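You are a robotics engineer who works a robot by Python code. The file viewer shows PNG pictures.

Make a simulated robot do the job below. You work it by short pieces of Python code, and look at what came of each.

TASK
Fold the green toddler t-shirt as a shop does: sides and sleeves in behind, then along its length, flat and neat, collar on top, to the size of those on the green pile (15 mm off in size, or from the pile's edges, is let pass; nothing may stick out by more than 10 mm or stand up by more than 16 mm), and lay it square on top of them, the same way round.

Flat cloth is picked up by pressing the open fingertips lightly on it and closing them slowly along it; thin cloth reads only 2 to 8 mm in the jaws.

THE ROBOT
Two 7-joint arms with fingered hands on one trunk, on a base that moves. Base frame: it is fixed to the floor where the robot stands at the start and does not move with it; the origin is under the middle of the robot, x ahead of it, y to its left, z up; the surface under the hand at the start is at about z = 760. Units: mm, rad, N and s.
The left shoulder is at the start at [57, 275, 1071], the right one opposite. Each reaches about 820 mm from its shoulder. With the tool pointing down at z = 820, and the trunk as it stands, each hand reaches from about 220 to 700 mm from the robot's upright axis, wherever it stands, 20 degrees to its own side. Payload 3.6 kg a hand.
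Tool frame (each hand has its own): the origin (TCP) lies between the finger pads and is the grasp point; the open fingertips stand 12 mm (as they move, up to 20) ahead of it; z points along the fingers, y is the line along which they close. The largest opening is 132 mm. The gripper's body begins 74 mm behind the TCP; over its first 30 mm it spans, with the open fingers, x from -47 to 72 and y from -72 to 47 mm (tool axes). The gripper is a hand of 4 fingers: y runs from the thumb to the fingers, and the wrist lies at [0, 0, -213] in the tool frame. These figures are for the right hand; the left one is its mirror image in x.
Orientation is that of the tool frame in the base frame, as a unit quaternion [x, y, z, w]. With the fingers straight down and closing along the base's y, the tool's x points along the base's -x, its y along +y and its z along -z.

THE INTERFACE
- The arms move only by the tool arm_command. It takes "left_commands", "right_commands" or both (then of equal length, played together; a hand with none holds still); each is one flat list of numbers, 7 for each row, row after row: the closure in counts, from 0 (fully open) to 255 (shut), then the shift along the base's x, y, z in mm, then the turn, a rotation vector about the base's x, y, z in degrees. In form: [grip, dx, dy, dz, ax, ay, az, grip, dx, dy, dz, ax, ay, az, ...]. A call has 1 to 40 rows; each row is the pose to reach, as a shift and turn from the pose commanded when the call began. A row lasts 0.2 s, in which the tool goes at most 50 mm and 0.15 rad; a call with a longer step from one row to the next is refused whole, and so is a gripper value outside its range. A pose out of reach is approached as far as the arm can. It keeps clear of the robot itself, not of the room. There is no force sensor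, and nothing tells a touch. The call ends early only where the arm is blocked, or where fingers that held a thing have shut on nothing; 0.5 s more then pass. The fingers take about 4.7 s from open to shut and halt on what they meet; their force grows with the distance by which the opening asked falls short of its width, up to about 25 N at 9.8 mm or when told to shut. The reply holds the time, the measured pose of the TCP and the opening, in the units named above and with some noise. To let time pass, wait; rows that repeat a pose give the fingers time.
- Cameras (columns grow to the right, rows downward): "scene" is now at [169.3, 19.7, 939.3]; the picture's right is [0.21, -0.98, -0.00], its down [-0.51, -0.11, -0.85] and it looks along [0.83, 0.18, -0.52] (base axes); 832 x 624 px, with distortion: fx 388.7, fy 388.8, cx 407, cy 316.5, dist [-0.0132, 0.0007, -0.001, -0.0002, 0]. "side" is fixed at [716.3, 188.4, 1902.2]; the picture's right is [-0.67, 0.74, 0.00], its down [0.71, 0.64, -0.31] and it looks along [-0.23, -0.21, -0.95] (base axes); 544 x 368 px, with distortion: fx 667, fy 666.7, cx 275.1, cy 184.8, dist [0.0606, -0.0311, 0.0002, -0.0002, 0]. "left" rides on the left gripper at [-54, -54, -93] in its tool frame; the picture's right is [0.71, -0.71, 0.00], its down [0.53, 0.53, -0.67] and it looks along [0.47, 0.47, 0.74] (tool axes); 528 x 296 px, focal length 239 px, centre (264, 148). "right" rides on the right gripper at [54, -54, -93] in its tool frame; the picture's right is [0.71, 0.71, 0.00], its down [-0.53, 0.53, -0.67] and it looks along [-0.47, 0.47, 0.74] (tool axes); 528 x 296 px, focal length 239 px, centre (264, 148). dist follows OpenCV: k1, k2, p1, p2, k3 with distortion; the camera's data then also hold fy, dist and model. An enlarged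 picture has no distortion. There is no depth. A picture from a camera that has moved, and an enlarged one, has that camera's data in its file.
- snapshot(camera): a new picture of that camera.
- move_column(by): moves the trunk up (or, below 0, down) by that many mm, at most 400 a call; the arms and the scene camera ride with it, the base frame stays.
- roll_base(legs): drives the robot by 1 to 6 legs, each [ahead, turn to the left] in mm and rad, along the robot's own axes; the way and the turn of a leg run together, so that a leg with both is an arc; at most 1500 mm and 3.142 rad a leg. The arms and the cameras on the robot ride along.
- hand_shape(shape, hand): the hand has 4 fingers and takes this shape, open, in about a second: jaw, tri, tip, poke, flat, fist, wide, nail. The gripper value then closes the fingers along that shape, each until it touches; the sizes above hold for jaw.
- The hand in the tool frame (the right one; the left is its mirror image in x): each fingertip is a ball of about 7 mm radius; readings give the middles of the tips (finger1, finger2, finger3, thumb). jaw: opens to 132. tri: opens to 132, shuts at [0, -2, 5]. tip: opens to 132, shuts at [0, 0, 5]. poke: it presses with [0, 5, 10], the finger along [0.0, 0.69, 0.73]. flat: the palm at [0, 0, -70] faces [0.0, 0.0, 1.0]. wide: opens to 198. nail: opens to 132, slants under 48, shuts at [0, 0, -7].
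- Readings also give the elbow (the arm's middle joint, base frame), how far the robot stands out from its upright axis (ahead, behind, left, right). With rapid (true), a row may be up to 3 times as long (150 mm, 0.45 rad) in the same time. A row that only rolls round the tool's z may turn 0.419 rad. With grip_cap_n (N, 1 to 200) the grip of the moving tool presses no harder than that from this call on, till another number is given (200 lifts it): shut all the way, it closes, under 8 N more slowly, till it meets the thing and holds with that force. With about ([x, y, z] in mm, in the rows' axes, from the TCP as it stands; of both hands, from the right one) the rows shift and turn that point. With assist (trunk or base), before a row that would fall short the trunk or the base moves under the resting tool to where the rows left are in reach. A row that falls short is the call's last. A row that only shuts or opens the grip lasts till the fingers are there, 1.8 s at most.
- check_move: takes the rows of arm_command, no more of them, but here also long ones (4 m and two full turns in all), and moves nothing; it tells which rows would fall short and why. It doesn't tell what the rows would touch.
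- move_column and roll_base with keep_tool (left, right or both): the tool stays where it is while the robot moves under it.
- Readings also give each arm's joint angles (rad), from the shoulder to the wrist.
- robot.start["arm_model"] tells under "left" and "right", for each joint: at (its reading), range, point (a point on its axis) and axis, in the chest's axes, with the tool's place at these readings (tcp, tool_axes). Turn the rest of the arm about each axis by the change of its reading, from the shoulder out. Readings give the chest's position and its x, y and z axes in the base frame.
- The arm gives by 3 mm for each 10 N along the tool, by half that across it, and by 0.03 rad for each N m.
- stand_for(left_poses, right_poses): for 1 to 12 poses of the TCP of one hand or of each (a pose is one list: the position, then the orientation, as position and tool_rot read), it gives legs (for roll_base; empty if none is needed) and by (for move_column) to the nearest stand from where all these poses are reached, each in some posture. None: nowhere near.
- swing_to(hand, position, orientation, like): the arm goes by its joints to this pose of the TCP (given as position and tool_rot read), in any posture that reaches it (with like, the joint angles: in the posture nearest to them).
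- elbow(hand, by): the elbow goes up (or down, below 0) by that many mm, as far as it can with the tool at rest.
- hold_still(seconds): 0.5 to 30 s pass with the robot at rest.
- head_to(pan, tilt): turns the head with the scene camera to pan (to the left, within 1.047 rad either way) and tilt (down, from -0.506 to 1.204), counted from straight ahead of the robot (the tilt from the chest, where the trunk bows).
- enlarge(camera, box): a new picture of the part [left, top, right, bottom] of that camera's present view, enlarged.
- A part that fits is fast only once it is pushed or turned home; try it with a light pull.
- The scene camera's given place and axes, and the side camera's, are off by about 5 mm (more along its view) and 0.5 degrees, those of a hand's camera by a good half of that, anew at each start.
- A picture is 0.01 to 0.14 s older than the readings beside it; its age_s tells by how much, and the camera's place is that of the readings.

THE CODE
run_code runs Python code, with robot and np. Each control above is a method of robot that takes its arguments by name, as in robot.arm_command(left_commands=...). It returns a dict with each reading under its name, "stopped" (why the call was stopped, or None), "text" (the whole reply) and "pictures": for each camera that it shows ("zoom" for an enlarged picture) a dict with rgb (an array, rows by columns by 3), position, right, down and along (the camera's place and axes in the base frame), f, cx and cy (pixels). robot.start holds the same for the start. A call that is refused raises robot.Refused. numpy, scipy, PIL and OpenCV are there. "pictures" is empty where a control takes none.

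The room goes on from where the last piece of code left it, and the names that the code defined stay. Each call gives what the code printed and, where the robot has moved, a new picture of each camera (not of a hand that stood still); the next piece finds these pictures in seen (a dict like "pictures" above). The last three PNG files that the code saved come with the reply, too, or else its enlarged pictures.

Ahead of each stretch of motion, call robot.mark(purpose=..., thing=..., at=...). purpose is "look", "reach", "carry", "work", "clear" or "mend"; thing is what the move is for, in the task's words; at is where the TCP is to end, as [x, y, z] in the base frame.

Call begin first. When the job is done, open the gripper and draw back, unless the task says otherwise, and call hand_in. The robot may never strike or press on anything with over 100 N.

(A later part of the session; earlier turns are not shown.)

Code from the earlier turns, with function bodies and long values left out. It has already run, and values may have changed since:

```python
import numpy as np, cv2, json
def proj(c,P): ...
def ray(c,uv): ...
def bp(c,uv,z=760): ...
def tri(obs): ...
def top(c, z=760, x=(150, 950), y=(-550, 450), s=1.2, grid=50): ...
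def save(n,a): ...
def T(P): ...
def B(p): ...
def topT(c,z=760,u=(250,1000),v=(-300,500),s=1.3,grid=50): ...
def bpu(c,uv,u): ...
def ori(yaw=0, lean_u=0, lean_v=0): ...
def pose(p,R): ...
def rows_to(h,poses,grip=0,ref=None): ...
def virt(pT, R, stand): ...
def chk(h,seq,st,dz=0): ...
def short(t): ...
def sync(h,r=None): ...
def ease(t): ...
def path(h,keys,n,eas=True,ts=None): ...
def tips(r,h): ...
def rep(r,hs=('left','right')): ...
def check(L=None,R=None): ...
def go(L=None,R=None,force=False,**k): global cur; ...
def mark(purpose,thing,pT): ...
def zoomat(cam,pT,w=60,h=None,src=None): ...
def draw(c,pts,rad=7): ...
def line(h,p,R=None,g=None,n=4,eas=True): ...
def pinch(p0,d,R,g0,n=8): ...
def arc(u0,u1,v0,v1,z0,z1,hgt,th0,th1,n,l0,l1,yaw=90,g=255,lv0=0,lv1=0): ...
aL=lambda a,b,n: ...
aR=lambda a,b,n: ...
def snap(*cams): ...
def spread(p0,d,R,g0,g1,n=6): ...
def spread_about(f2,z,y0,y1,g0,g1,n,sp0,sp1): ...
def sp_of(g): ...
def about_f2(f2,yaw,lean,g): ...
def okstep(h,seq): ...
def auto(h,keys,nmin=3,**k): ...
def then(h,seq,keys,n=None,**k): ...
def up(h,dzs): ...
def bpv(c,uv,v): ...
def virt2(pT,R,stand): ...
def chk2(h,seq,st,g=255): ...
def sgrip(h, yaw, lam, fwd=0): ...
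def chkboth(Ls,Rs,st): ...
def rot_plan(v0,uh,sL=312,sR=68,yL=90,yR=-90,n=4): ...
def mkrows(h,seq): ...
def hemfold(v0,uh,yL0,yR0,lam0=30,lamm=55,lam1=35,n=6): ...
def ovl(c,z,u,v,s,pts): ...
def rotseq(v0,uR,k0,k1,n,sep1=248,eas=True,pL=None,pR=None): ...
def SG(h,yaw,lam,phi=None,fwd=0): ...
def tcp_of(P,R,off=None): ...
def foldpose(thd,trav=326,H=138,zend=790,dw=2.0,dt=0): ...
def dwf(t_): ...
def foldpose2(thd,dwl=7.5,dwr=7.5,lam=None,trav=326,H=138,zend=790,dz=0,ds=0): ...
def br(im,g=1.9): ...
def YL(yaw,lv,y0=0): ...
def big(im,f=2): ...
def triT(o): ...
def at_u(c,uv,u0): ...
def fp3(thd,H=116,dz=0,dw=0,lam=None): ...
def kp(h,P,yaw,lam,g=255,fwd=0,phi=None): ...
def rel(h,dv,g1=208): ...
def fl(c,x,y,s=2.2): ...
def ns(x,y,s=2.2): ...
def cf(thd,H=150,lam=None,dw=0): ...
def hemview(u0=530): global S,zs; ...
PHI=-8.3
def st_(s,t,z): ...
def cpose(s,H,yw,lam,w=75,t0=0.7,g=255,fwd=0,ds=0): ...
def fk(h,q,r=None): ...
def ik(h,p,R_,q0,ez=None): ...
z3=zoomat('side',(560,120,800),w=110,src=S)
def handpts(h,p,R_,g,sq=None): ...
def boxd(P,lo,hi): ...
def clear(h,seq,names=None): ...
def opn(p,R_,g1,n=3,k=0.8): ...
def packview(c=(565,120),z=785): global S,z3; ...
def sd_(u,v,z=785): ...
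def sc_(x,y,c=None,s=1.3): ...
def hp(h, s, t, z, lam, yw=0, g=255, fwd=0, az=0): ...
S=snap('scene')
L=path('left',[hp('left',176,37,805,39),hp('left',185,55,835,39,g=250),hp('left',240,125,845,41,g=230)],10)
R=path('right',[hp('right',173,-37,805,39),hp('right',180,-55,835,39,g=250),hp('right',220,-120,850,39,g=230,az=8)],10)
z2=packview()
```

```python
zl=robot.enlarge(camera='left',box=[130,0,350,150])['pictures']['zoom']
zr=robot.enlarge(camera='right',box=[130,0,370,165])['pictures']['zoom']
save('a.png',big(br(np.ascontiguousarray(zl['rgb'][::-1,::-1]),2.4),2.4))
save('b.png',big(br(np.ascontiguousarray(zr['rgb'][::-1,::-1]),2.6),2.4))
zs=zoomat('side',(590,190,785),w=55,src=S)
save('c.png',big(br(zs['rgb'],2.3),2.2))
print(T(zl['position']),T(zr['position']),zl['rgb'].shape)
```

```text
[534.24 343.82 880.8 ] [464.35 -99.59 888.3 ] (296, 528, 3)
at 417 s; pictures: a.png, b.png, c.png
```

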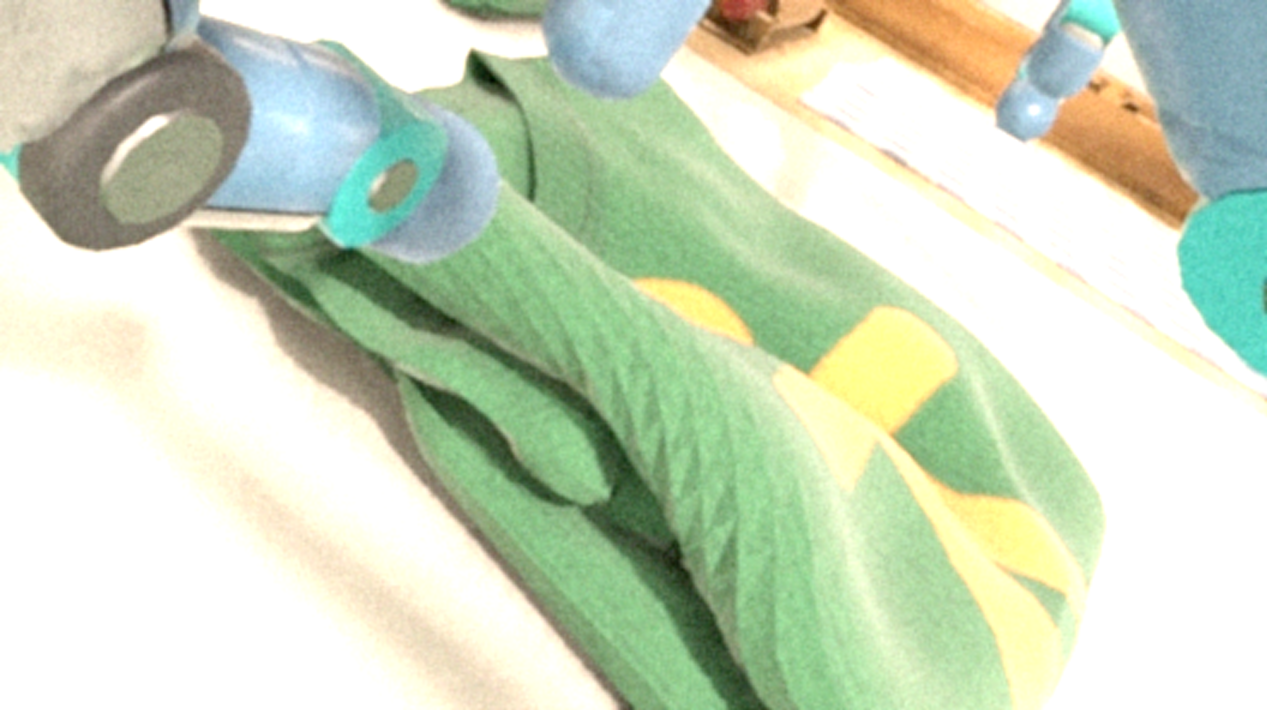

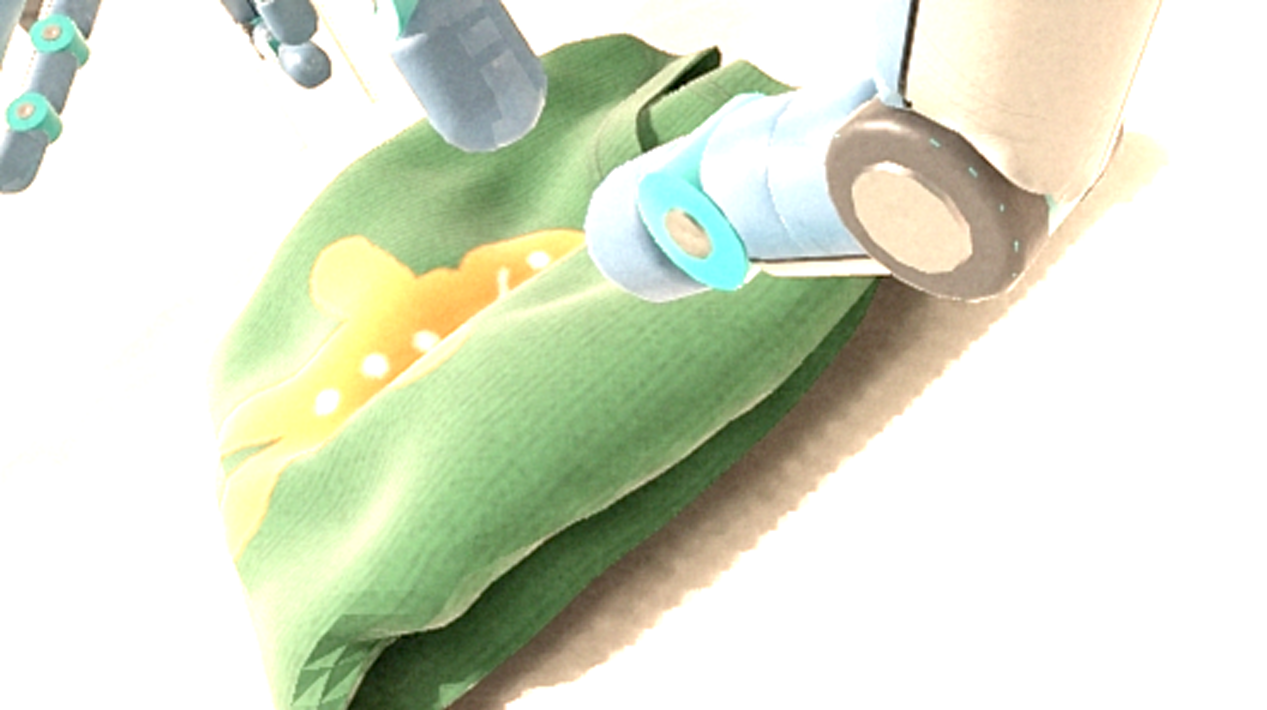

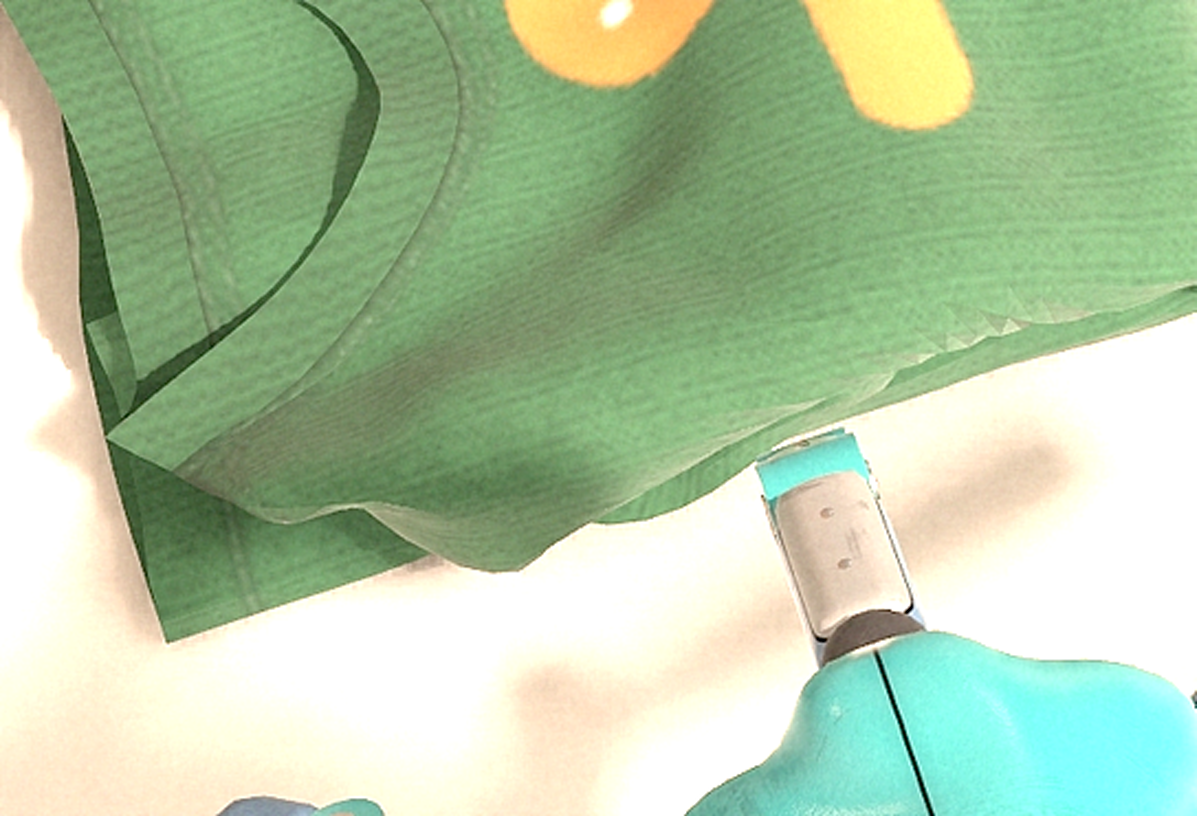

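```python
gO=197
a0=hp('left',272,76,802,36,-14,gO);b0=hp('right',266,-72,797,40,-14,gO)
L=path('left',[hp('left',268,108,818,38,-10,gO),hp('left',272,88,804,36,-14,gO),a0],8)
R=path('right',[hp('right',262,-104,812,40,-10,gO,az=3),hp('right',266,-84,798,40,-14,gO),b0],8)
print(okstep('left',L),okstep('right',R),clear('left',L),clear('right',R))
mark('work','green toddler t-shirt (tuck the sides in)',a0[0])
r=go(L,R)
def sideviews():
    global S,z2,zl,zr
    S=snap('scene','side','left','right')
    z2=zoomat('scene',(545,120,785),w=170,src=S)
    save('c.png',big(br(z2['rgb'],1.7),1.3))
    zl=robot.enlarge(camera='left',box=[110,10,410,190])['pictures']['zoom']
    zr=robot.enlarge(camera='right',box=[130,10,430,190])['pictures']['zoom']
    save('b.png',np.vstack([big(br(np.ascontiguousarray(zl['rgb'][::-1,::-1]),2.3),2),big(br(np.ascontiguousarray(zr['rgb'][::-1,::-1]),2.5),2)]))
    z3=zoomat('side',(565,120,785),w=112,src=S)
    save('a.png',br(topT(z3,785,u=(440,690),v=(-5,245),s=4,grid=20),1.7))
sideviews()
```

```text
True True {'table': (18.4, 7)} {'pile0': (7.3, 6), 'pile1': (5.2, 5), 'pile2': (18.9, 5), 'table': (12.5, 7)}
stopped: None t 419.5
left tcp [597.94 182.28 802.6 ] err [ 0.31 -0.66  0.6 ] rot err 0.007 gap 28.1 
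   f2 [600.2  161.47 810.95] th [594.65 196.12 785.4 ] tool [0.0, 21.9, 5.3] [-0.1, -21.5, 6.0] 
   q [1.808, 0.67, -1.946, 1.03, -0.344, 1.086, 1.815] elbow [ 358.98  402.83 1070.  ]
right tcp [569.42  42.   796.8 ] err [-0.9  -0.85 -0.2 ] rot err 0.004 gap 30.4 
   f2 [577.9   60.83 806.87] th [562.6   29.15 778.97] tool [-0.3, 22.4, 5.1] [-0.5, -22.5, 4.8] 
   q [1.508, 0.853, -1.4, 1.653, 1.759, -0.714, -0.063] elbow [ 423.95 -350.36 1013.  ]
at 420 s; pictures: scene, right, left, side, c.png, b.png, a.png
```

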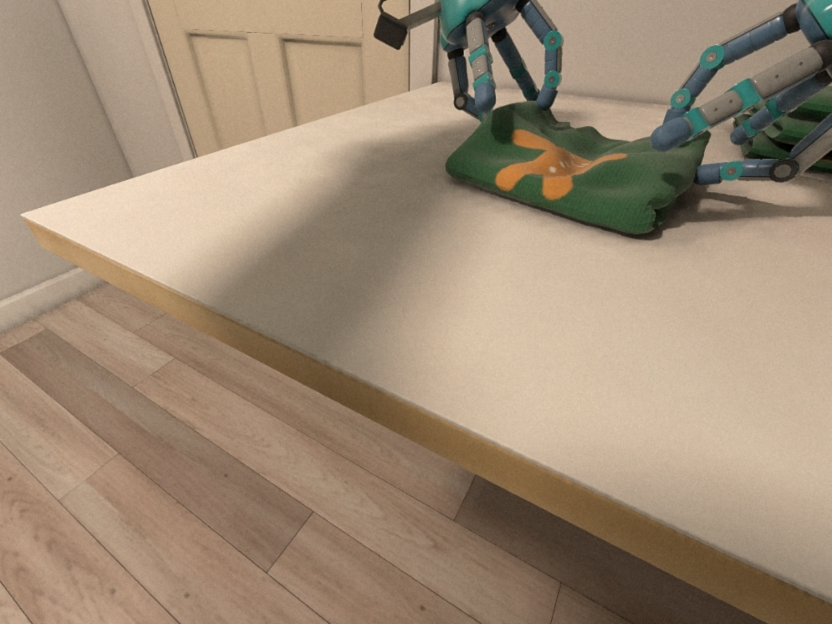

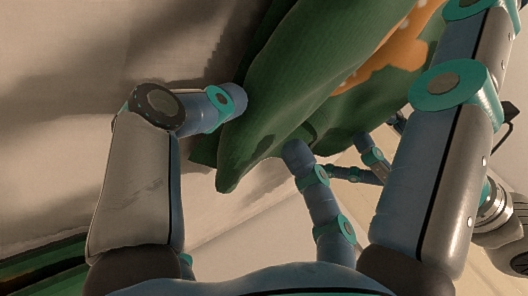

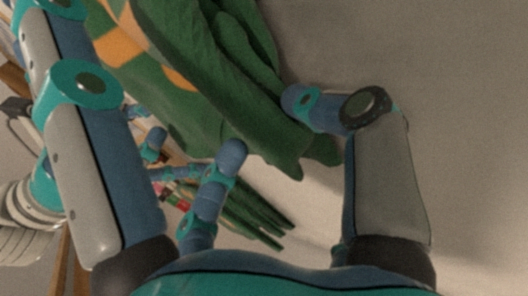

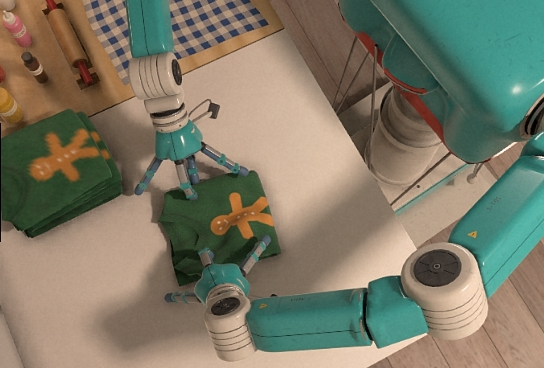

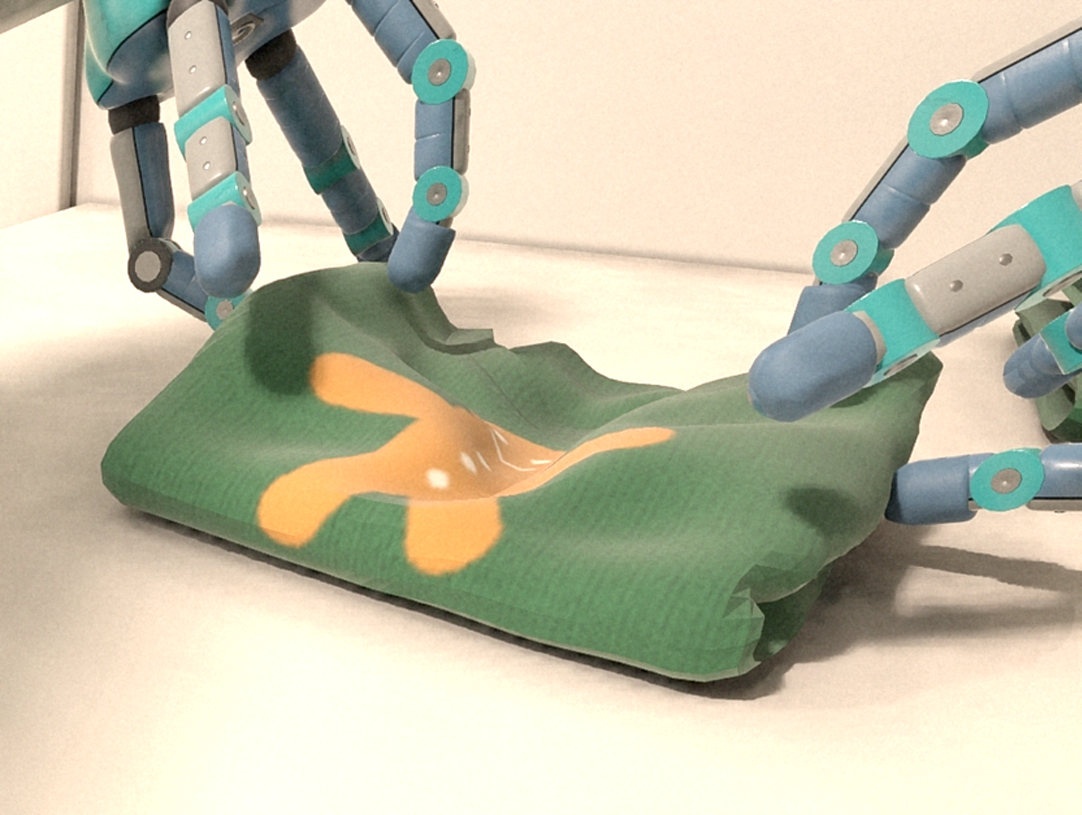

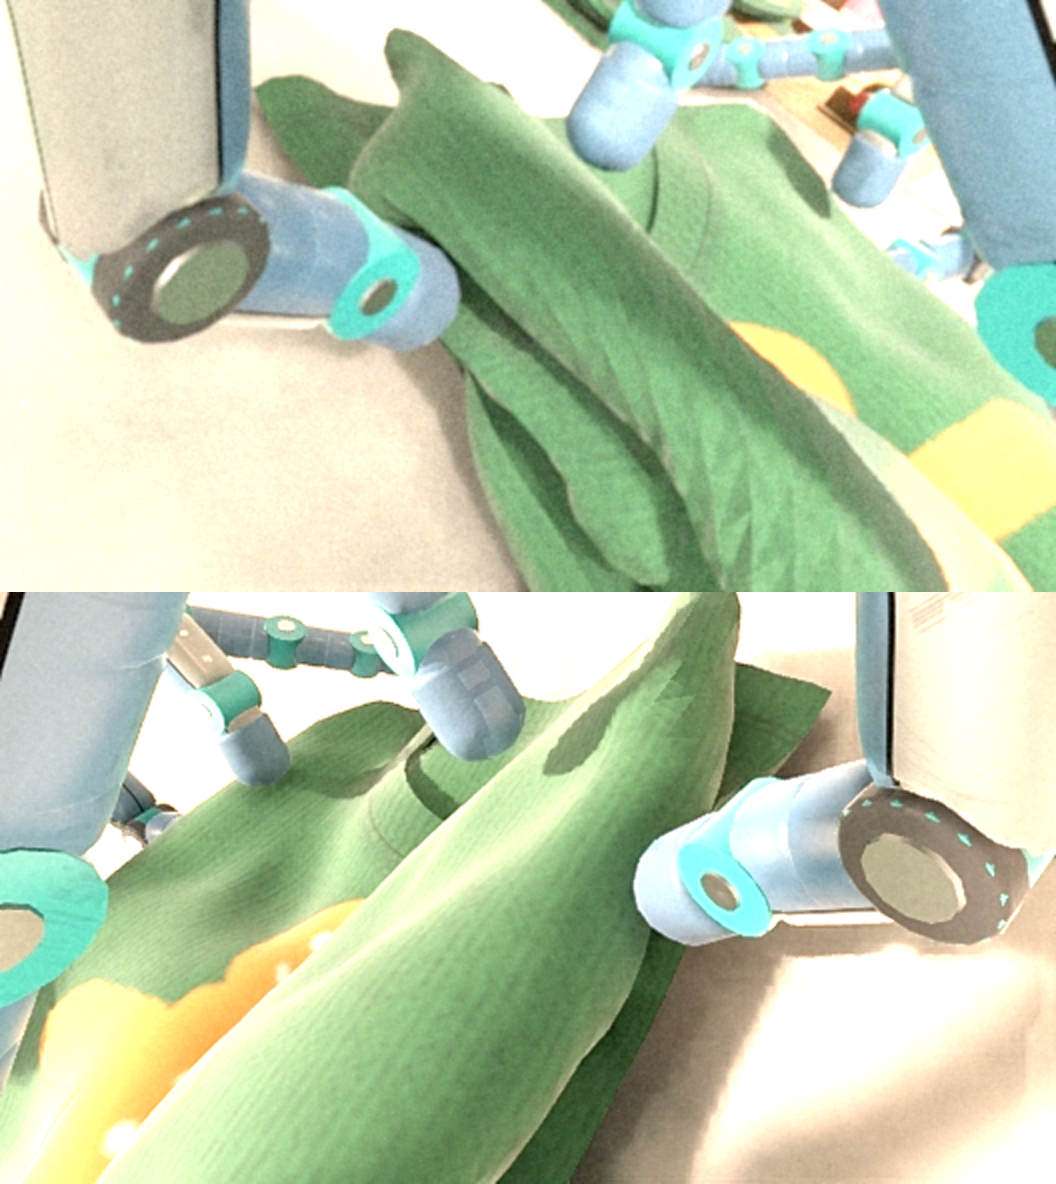

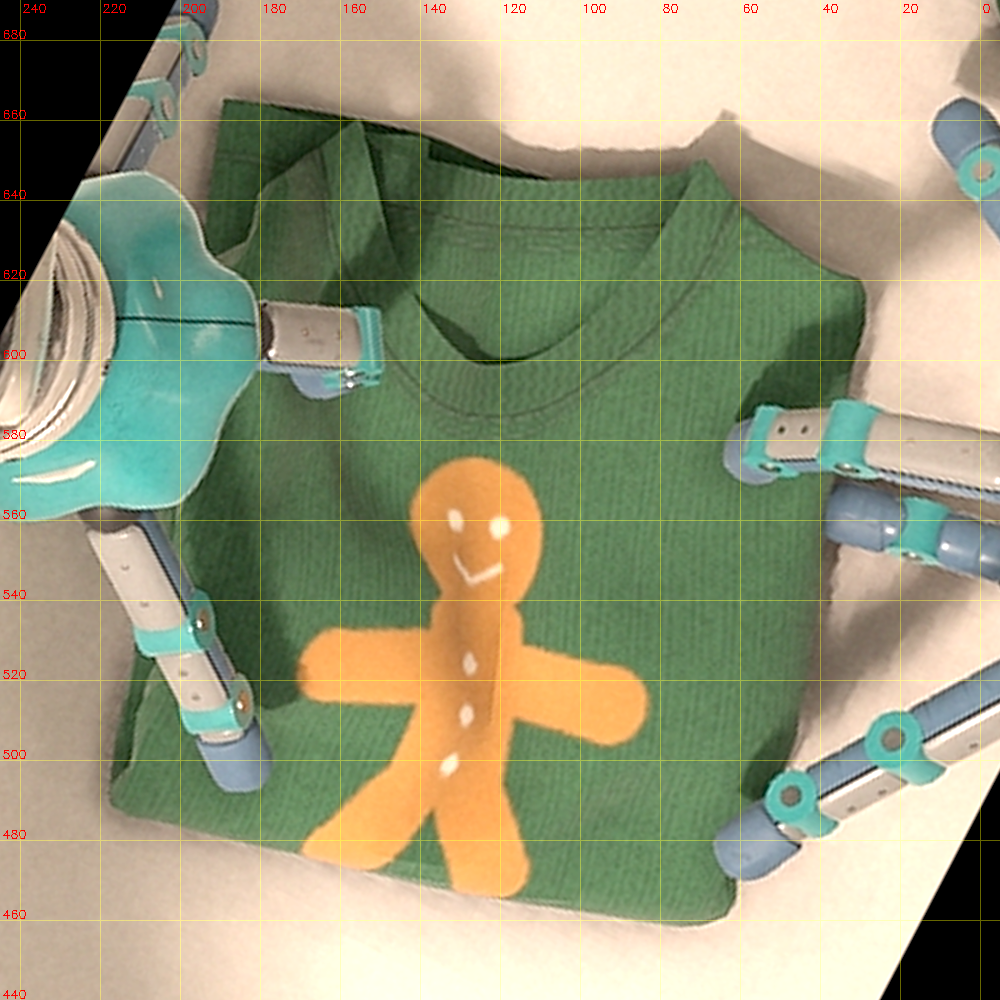

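```python
n=7
L=[hp('left',272+1*k,76-11*k,802-8*k,36,-14,gO+(241-gO)*k) for k in np.arange(1,n+1)/n]
R=[hp('right',266,-72+13*k,797-7*k,40,-14+4*k,gO+(241-gO)*k) for k in np.arange(1,n+1)/n]
L+=[L[-1]]*2;R+=[R[-1]]*2
L=then('left',L,[hp('left',277,69,793,36,-12,241)],3);R=then('right',R,[hp('right',268,-62,790,40,-10,241)],3)
print(okstep('left',L),okstep('right',R),clear('left',L),clear('right',R))
r=go(L,R)
print(tips(r,'left'),tips(r,'right'))
sideviews()
```

```text
True True {'table': (15.8, 11)} {'pile0': (9.7, 0), 'pile1': (13.9, 0), 'pile2': (28.1, 0), 'table': (11.8, 6)}
stopped: None t 422.4
left tcp [602.03 174.62 792.7 ] err [ 0.47 -0.67 -0.3 ] rot err 0.005 gap 14.0 
   f2 [602.74 168.16 795.62] th [600.8  179.85 786.89] tool [0.2, 7.0, 1.3] [-0.4, -7.7, 1.8] 
   q [1.791, 0.637, -1.939, 0.997, -0.358, 1.08, 1.785] elbow [ 363.19  394.58 1063.1 ]
right tcp [573.69  51.25 790.4 ] err [-0.05 -1.22  0.4 ] rot err 0.004 gap 14.4 
   f2 [575.37  56.81 794.05] th [571.58  45.72 782.94] tool [0.3, 6.8, 0.9] [-0.3, -9.3, 2.0] 
   q [1.497, 0.815, -1.391, 1.611, 1.752, -0.721, -0.145] elbow [ 426.85 -340.56 1006.1 ]
[[524.96 169.84 798.48]
 [602.74 168.16 795.62]
 [681.26 175.12 782.23]
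 [600.8  179.85 786.89]] [[502.82  74.49 796.17]
 [575.37  56.81 794.05]
 [645.88  32.71 779.16]
 [571.58  45.72 782.94]]
at 422 s; pictures: scene, right, left, side, c.png, b.png, a.png
```

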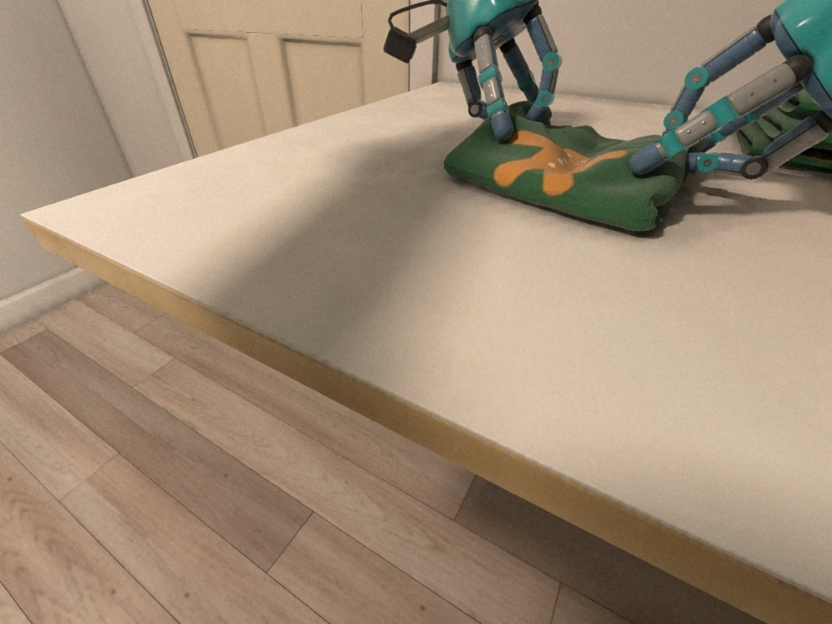

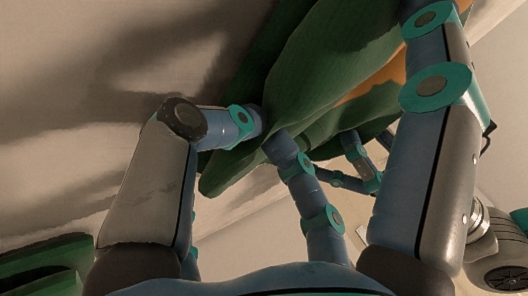

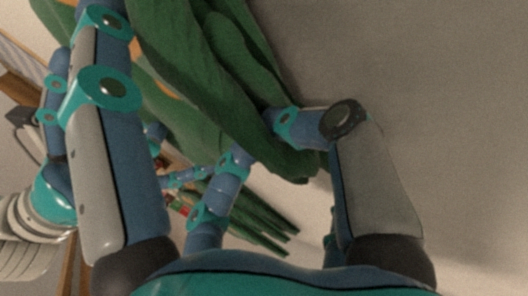

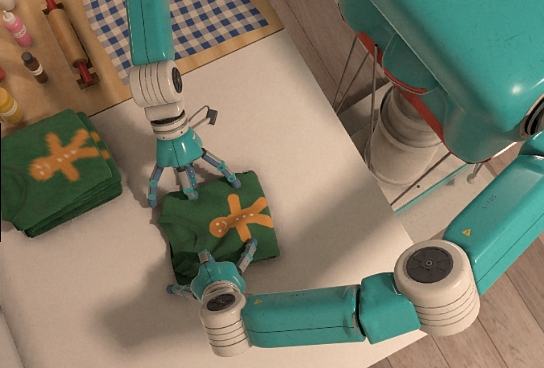

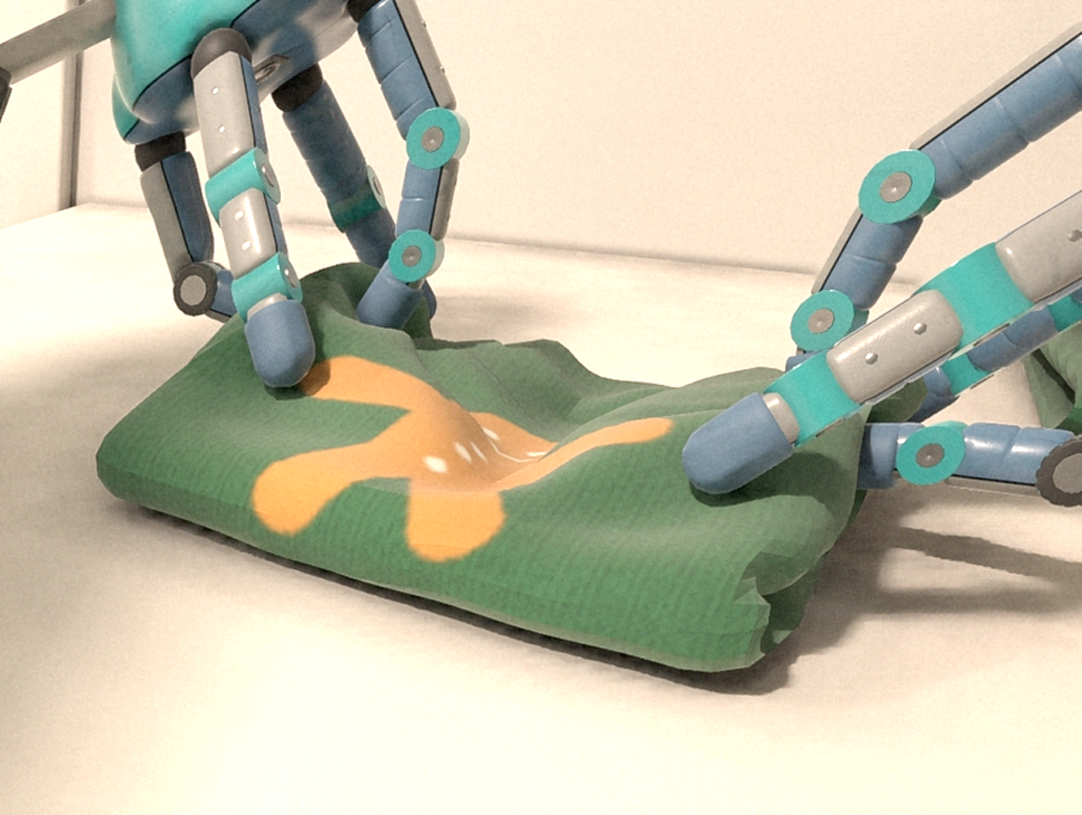

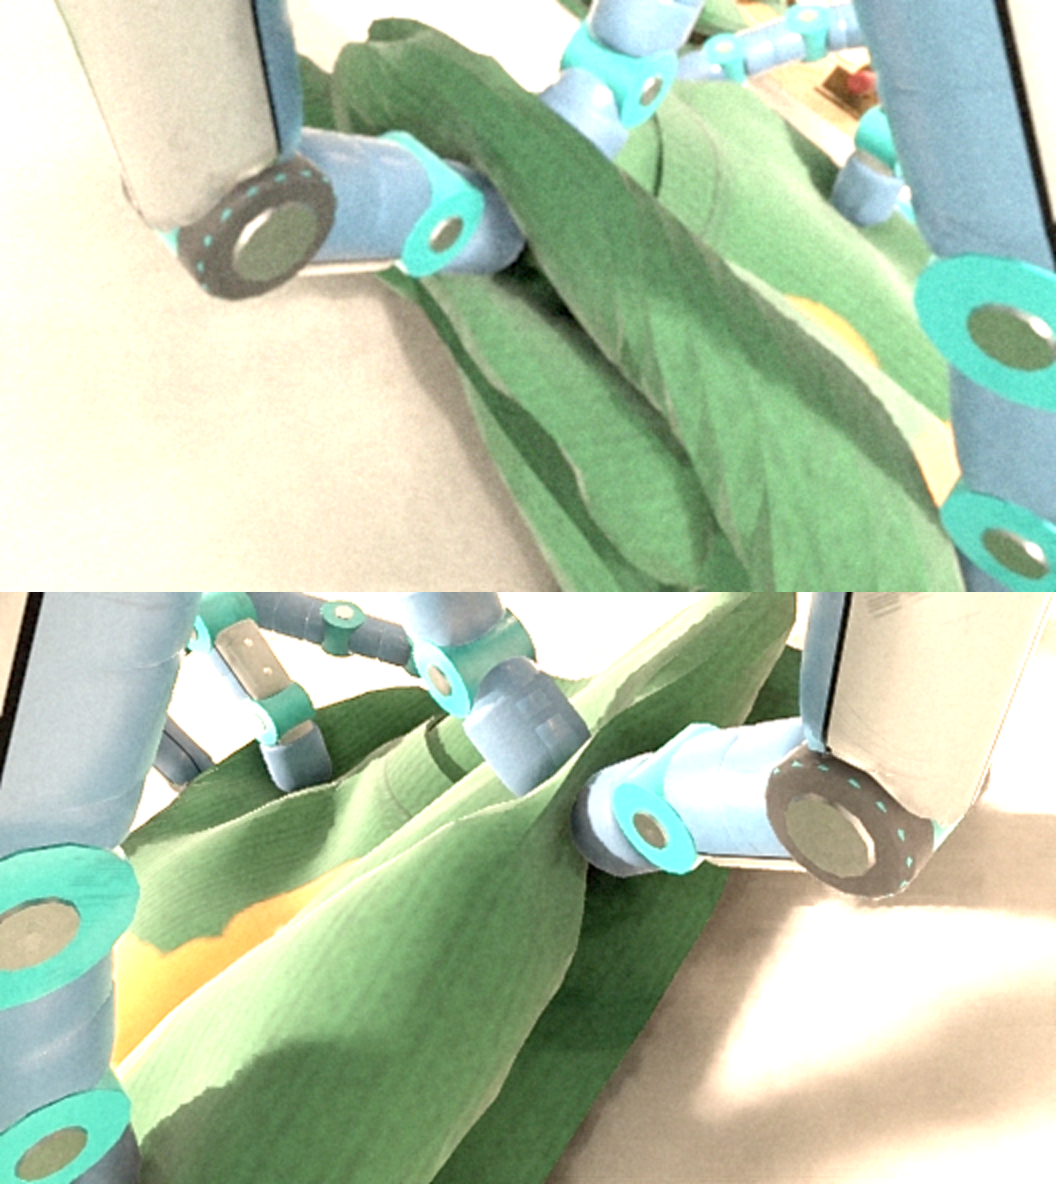

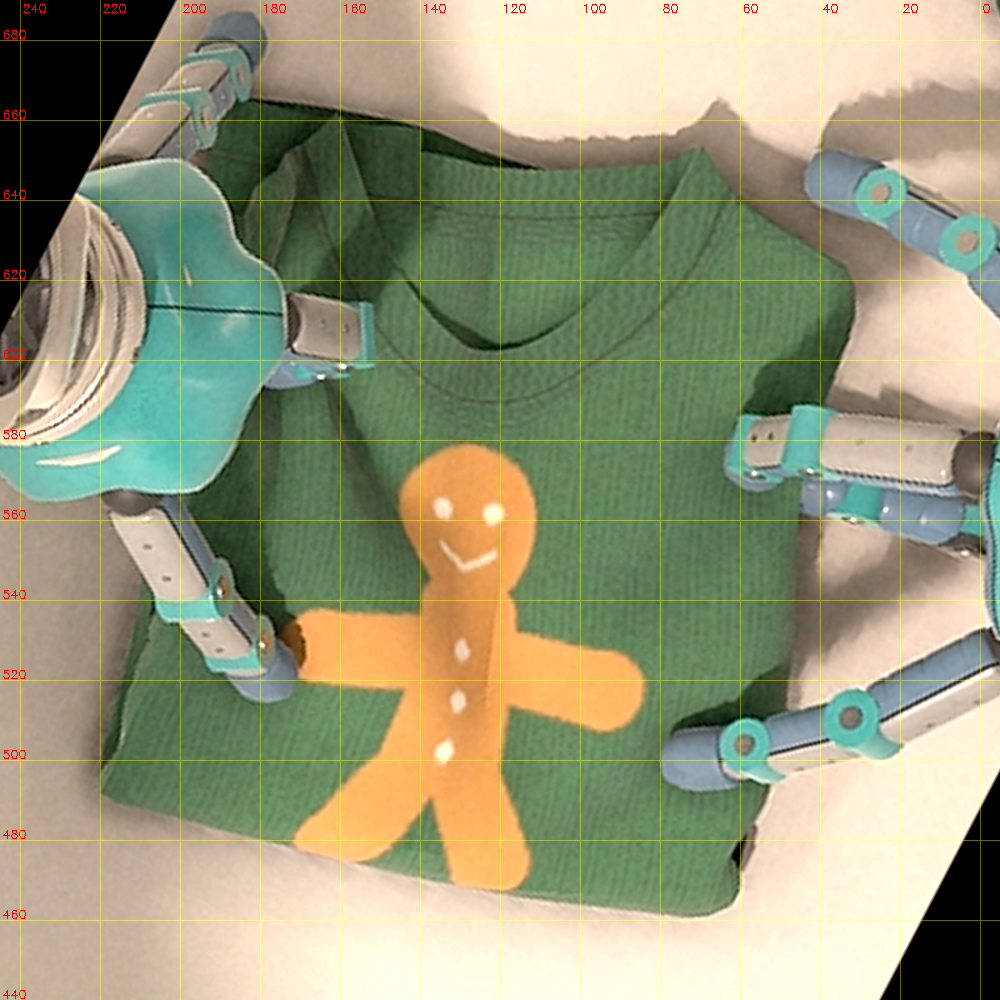

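```python
L=path('left',[hp('left',280,74,793,38,-11,241)],4);R=path('right',[hp('right',269,-70,790,40,-7,241)],4)
print(clear('left',L),clear('right',R))
r=go(L,R)
sideviews()
```

```text
{'table': (15.7, 3)} {'pile0': (14.3, 3), 'pile1': (17.7, 3), 'pile2': (29.9, 3), 'table': (11.6, 3)}
stopped: None t 423.7
left tcp [606.25 179.37 793.7 ] err [ 1.   -0.43  0.7 ] rot err 0.007 gap 12.1 
   f2 [606.61 173.17 796.26] th [605.33 183.72 786.93] tool [0.0, 6.5, 1.7] [-0.1, -7.6, 2.8] 
   q [1.765, 0.639, -1.915, 0.958, -0.344, 1.107, 1.742] elbow [ 362.93  397.89 1055.1 ]
right tcp [573.41  43.9  789.6 ] err [-0.17 -0.5  -0.4 ] rot err 0.005 gap 12.9 
   f2 [575.84  49.32 792.04] th [571.48  39.3  780.86] tool [-0.9, 6.1, 1.8] [0.1, -9.4, 3.6] 
   q [1.484, 0.833, -1.381, 1.62, 1.761, -0.73, -0.213] elbow [ 424.79 -346.54 1004.2 ]
at 424 s; pictures: scene, right, left, side, c.png, b.png, a.png
```

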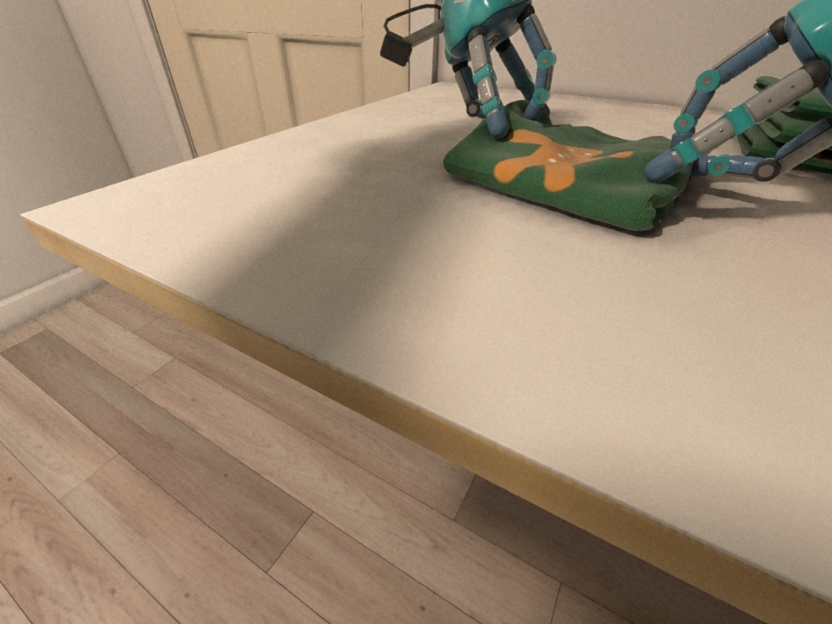

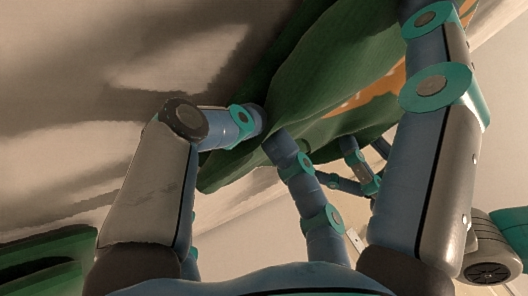

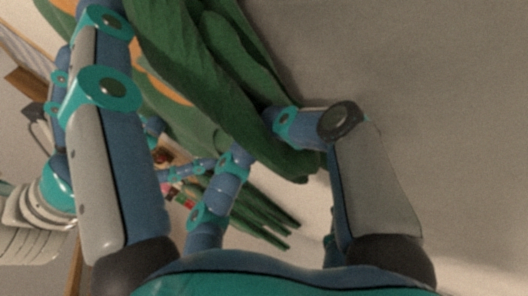

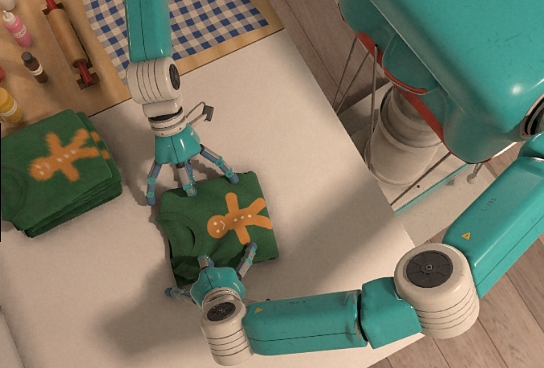

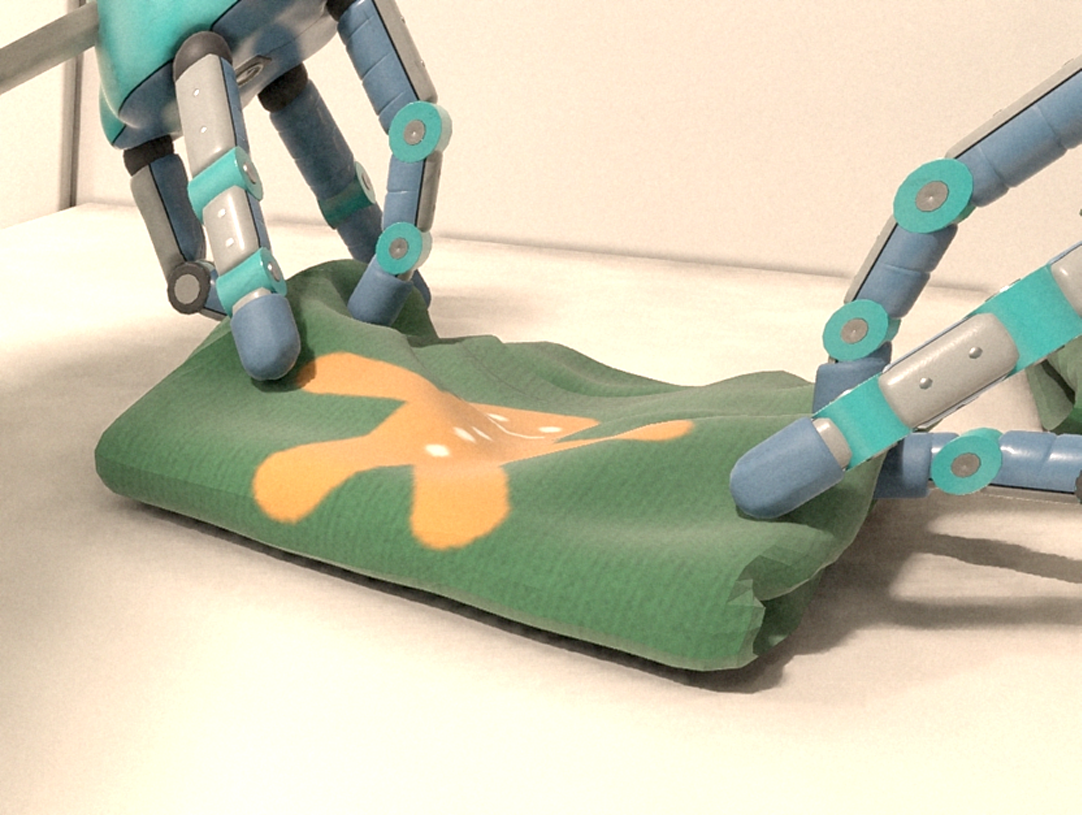

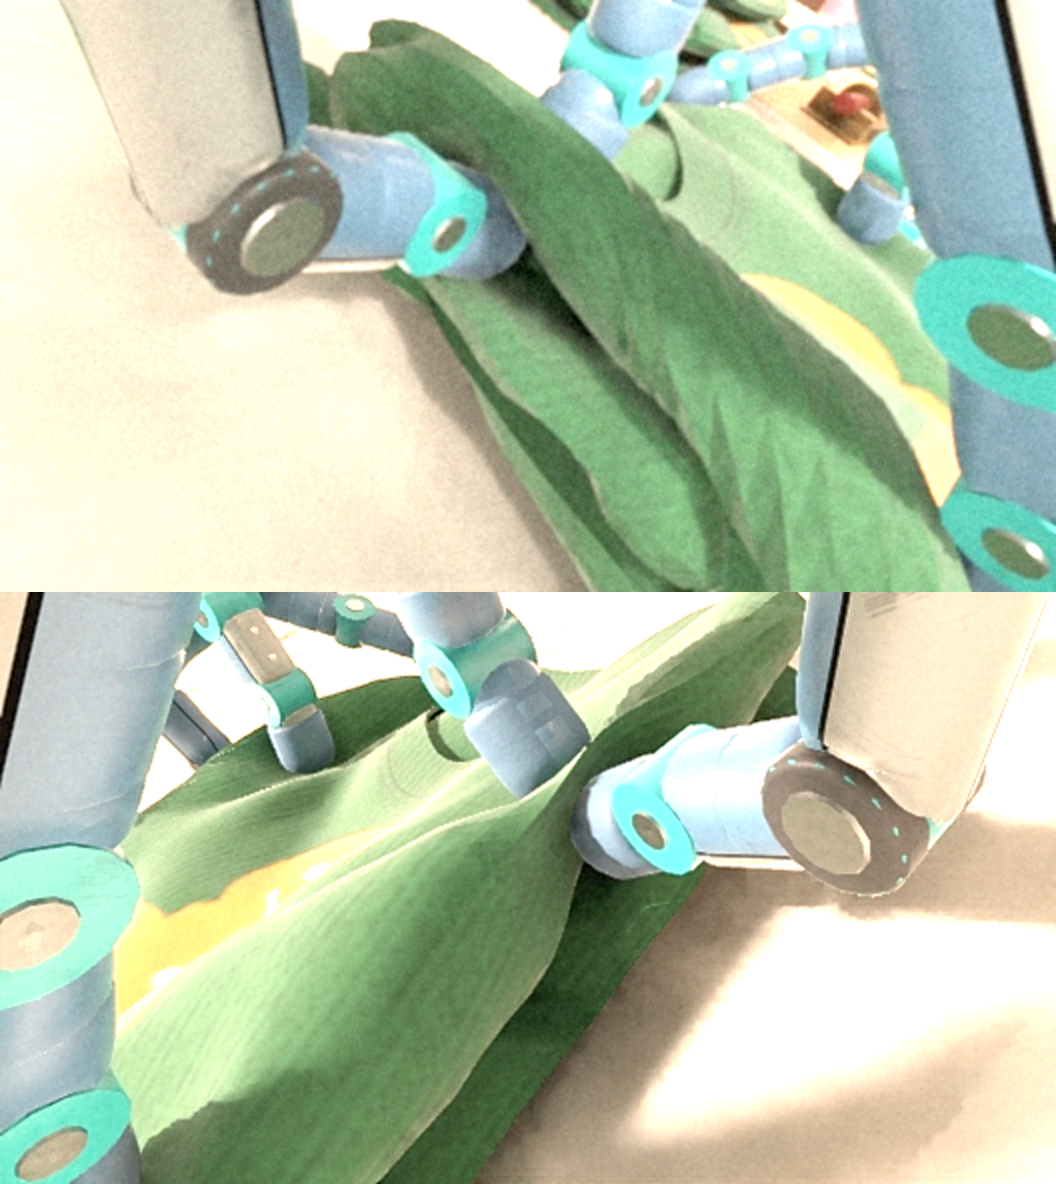

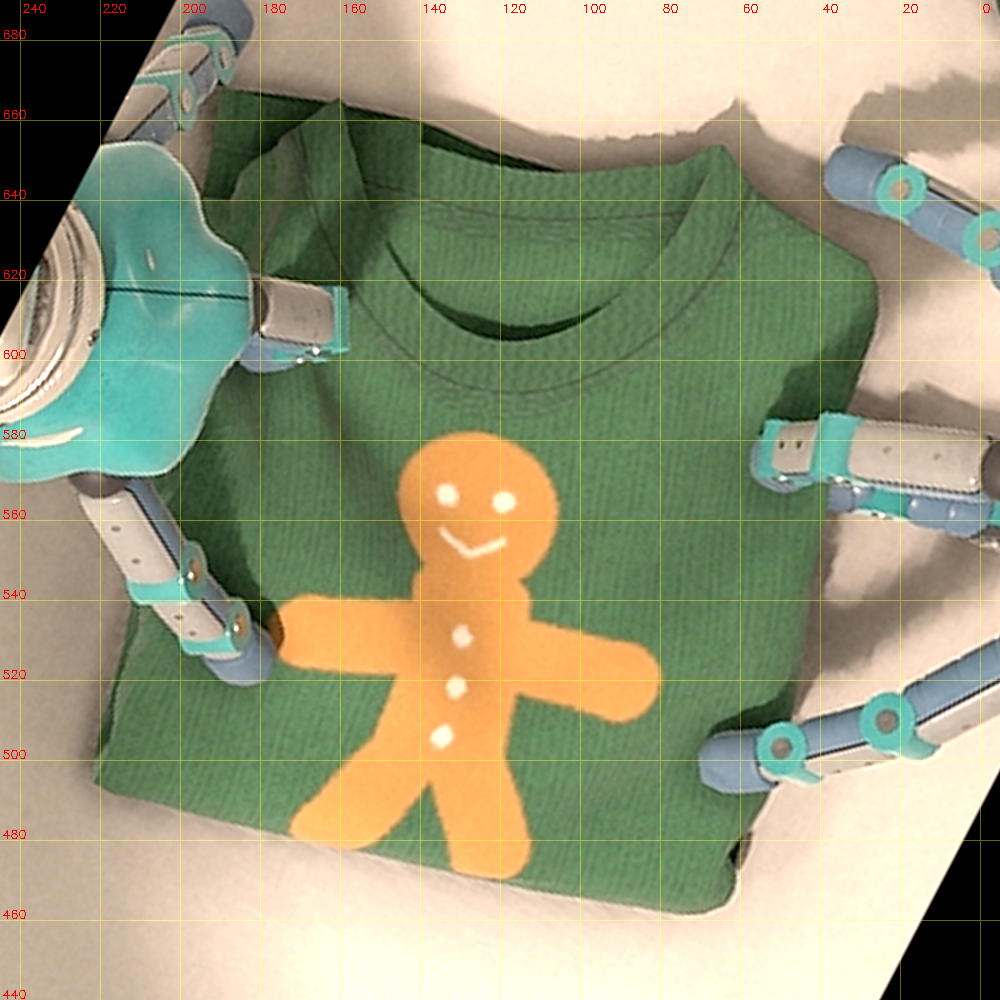

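```python
L=[hp('left',280,73,z_,38,-9,241) for z_ in (790,787.5,787.5)];R=[hp('right',269,-69,z_,40,-6,241) for z_ in (786,783.5,783.5)]
L+=[hp('left',280,70,793,38,-9,230),hp('left',280,67,797,38,-9,218),hp('left',280,67,798,38,-9,218)]
R+=[hp('right',269,-66,789,40,-6,230),hp('right',269,-63,793,40,-6,218),hp('right',269,-63,794,40,-6,218)]
L=then('left',L,[hp('left',284,102,799,40,-8,218),hp('left',284,112,822,43,-8,230),hp('left',283,92,836,45,-8,240)],11)
R=then('right',R,[hp('right',268,-92,795,42,-2,218,az=6),hp('right',268,-100,820,43,-2,230,az=10),hp('right',272,-86,834,45,-4,240,az=8)],11)
cl=clear('left',L),clear('right',R);print(okstep('left',L),okstep('right',R),cl)
assert min(v[0] for c in cl for k,v in c.items() if k!='table')>10
r=go(L,R)
sideviews()
```

```text
True True ({'table': (10.1, 1)}, {'pile0': (14.9, 2), 'pile1': (12.7, 10), 'pile2': (23.3, 12), 'table': (5.0, 2)})
stopped: None t 427.8
left tcp [611.97 197.14 836.  ] err [ 1.15 -0.05  0.  ] rot err 0.006 gap 9.0 
   f2 [612.4  186.99 839.52] th [611.29 201.08 825.64] tool [0.5, 9.7, 4.6] [0.2, -10.1, 4.6] 
   q [1.756, 0.684, -1.871, 0.874, -0.236, 1.239, 1.62] elbow [ 358.44  410.09 1058.1 ]
right tcp [574.4   27.32 834.3 ] err [ 0.16 -0.82  0.3 ] rot err 0.006 gap 7.8 
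   f2 [574.91  35.43 836.49] th [573.65  23.96 824.98] tool [0.0, 7.3, 4.2] [0.1, -9.0, 4.2] 
   q [1.449, 0.895, -1.253, 1.587, 2.0, -0.831, -0.592] elbow [ 417.43 -366.51 1005.  ]
at 428 s; pictures: scene, right, left, side, c.png, b.png, a.png
```

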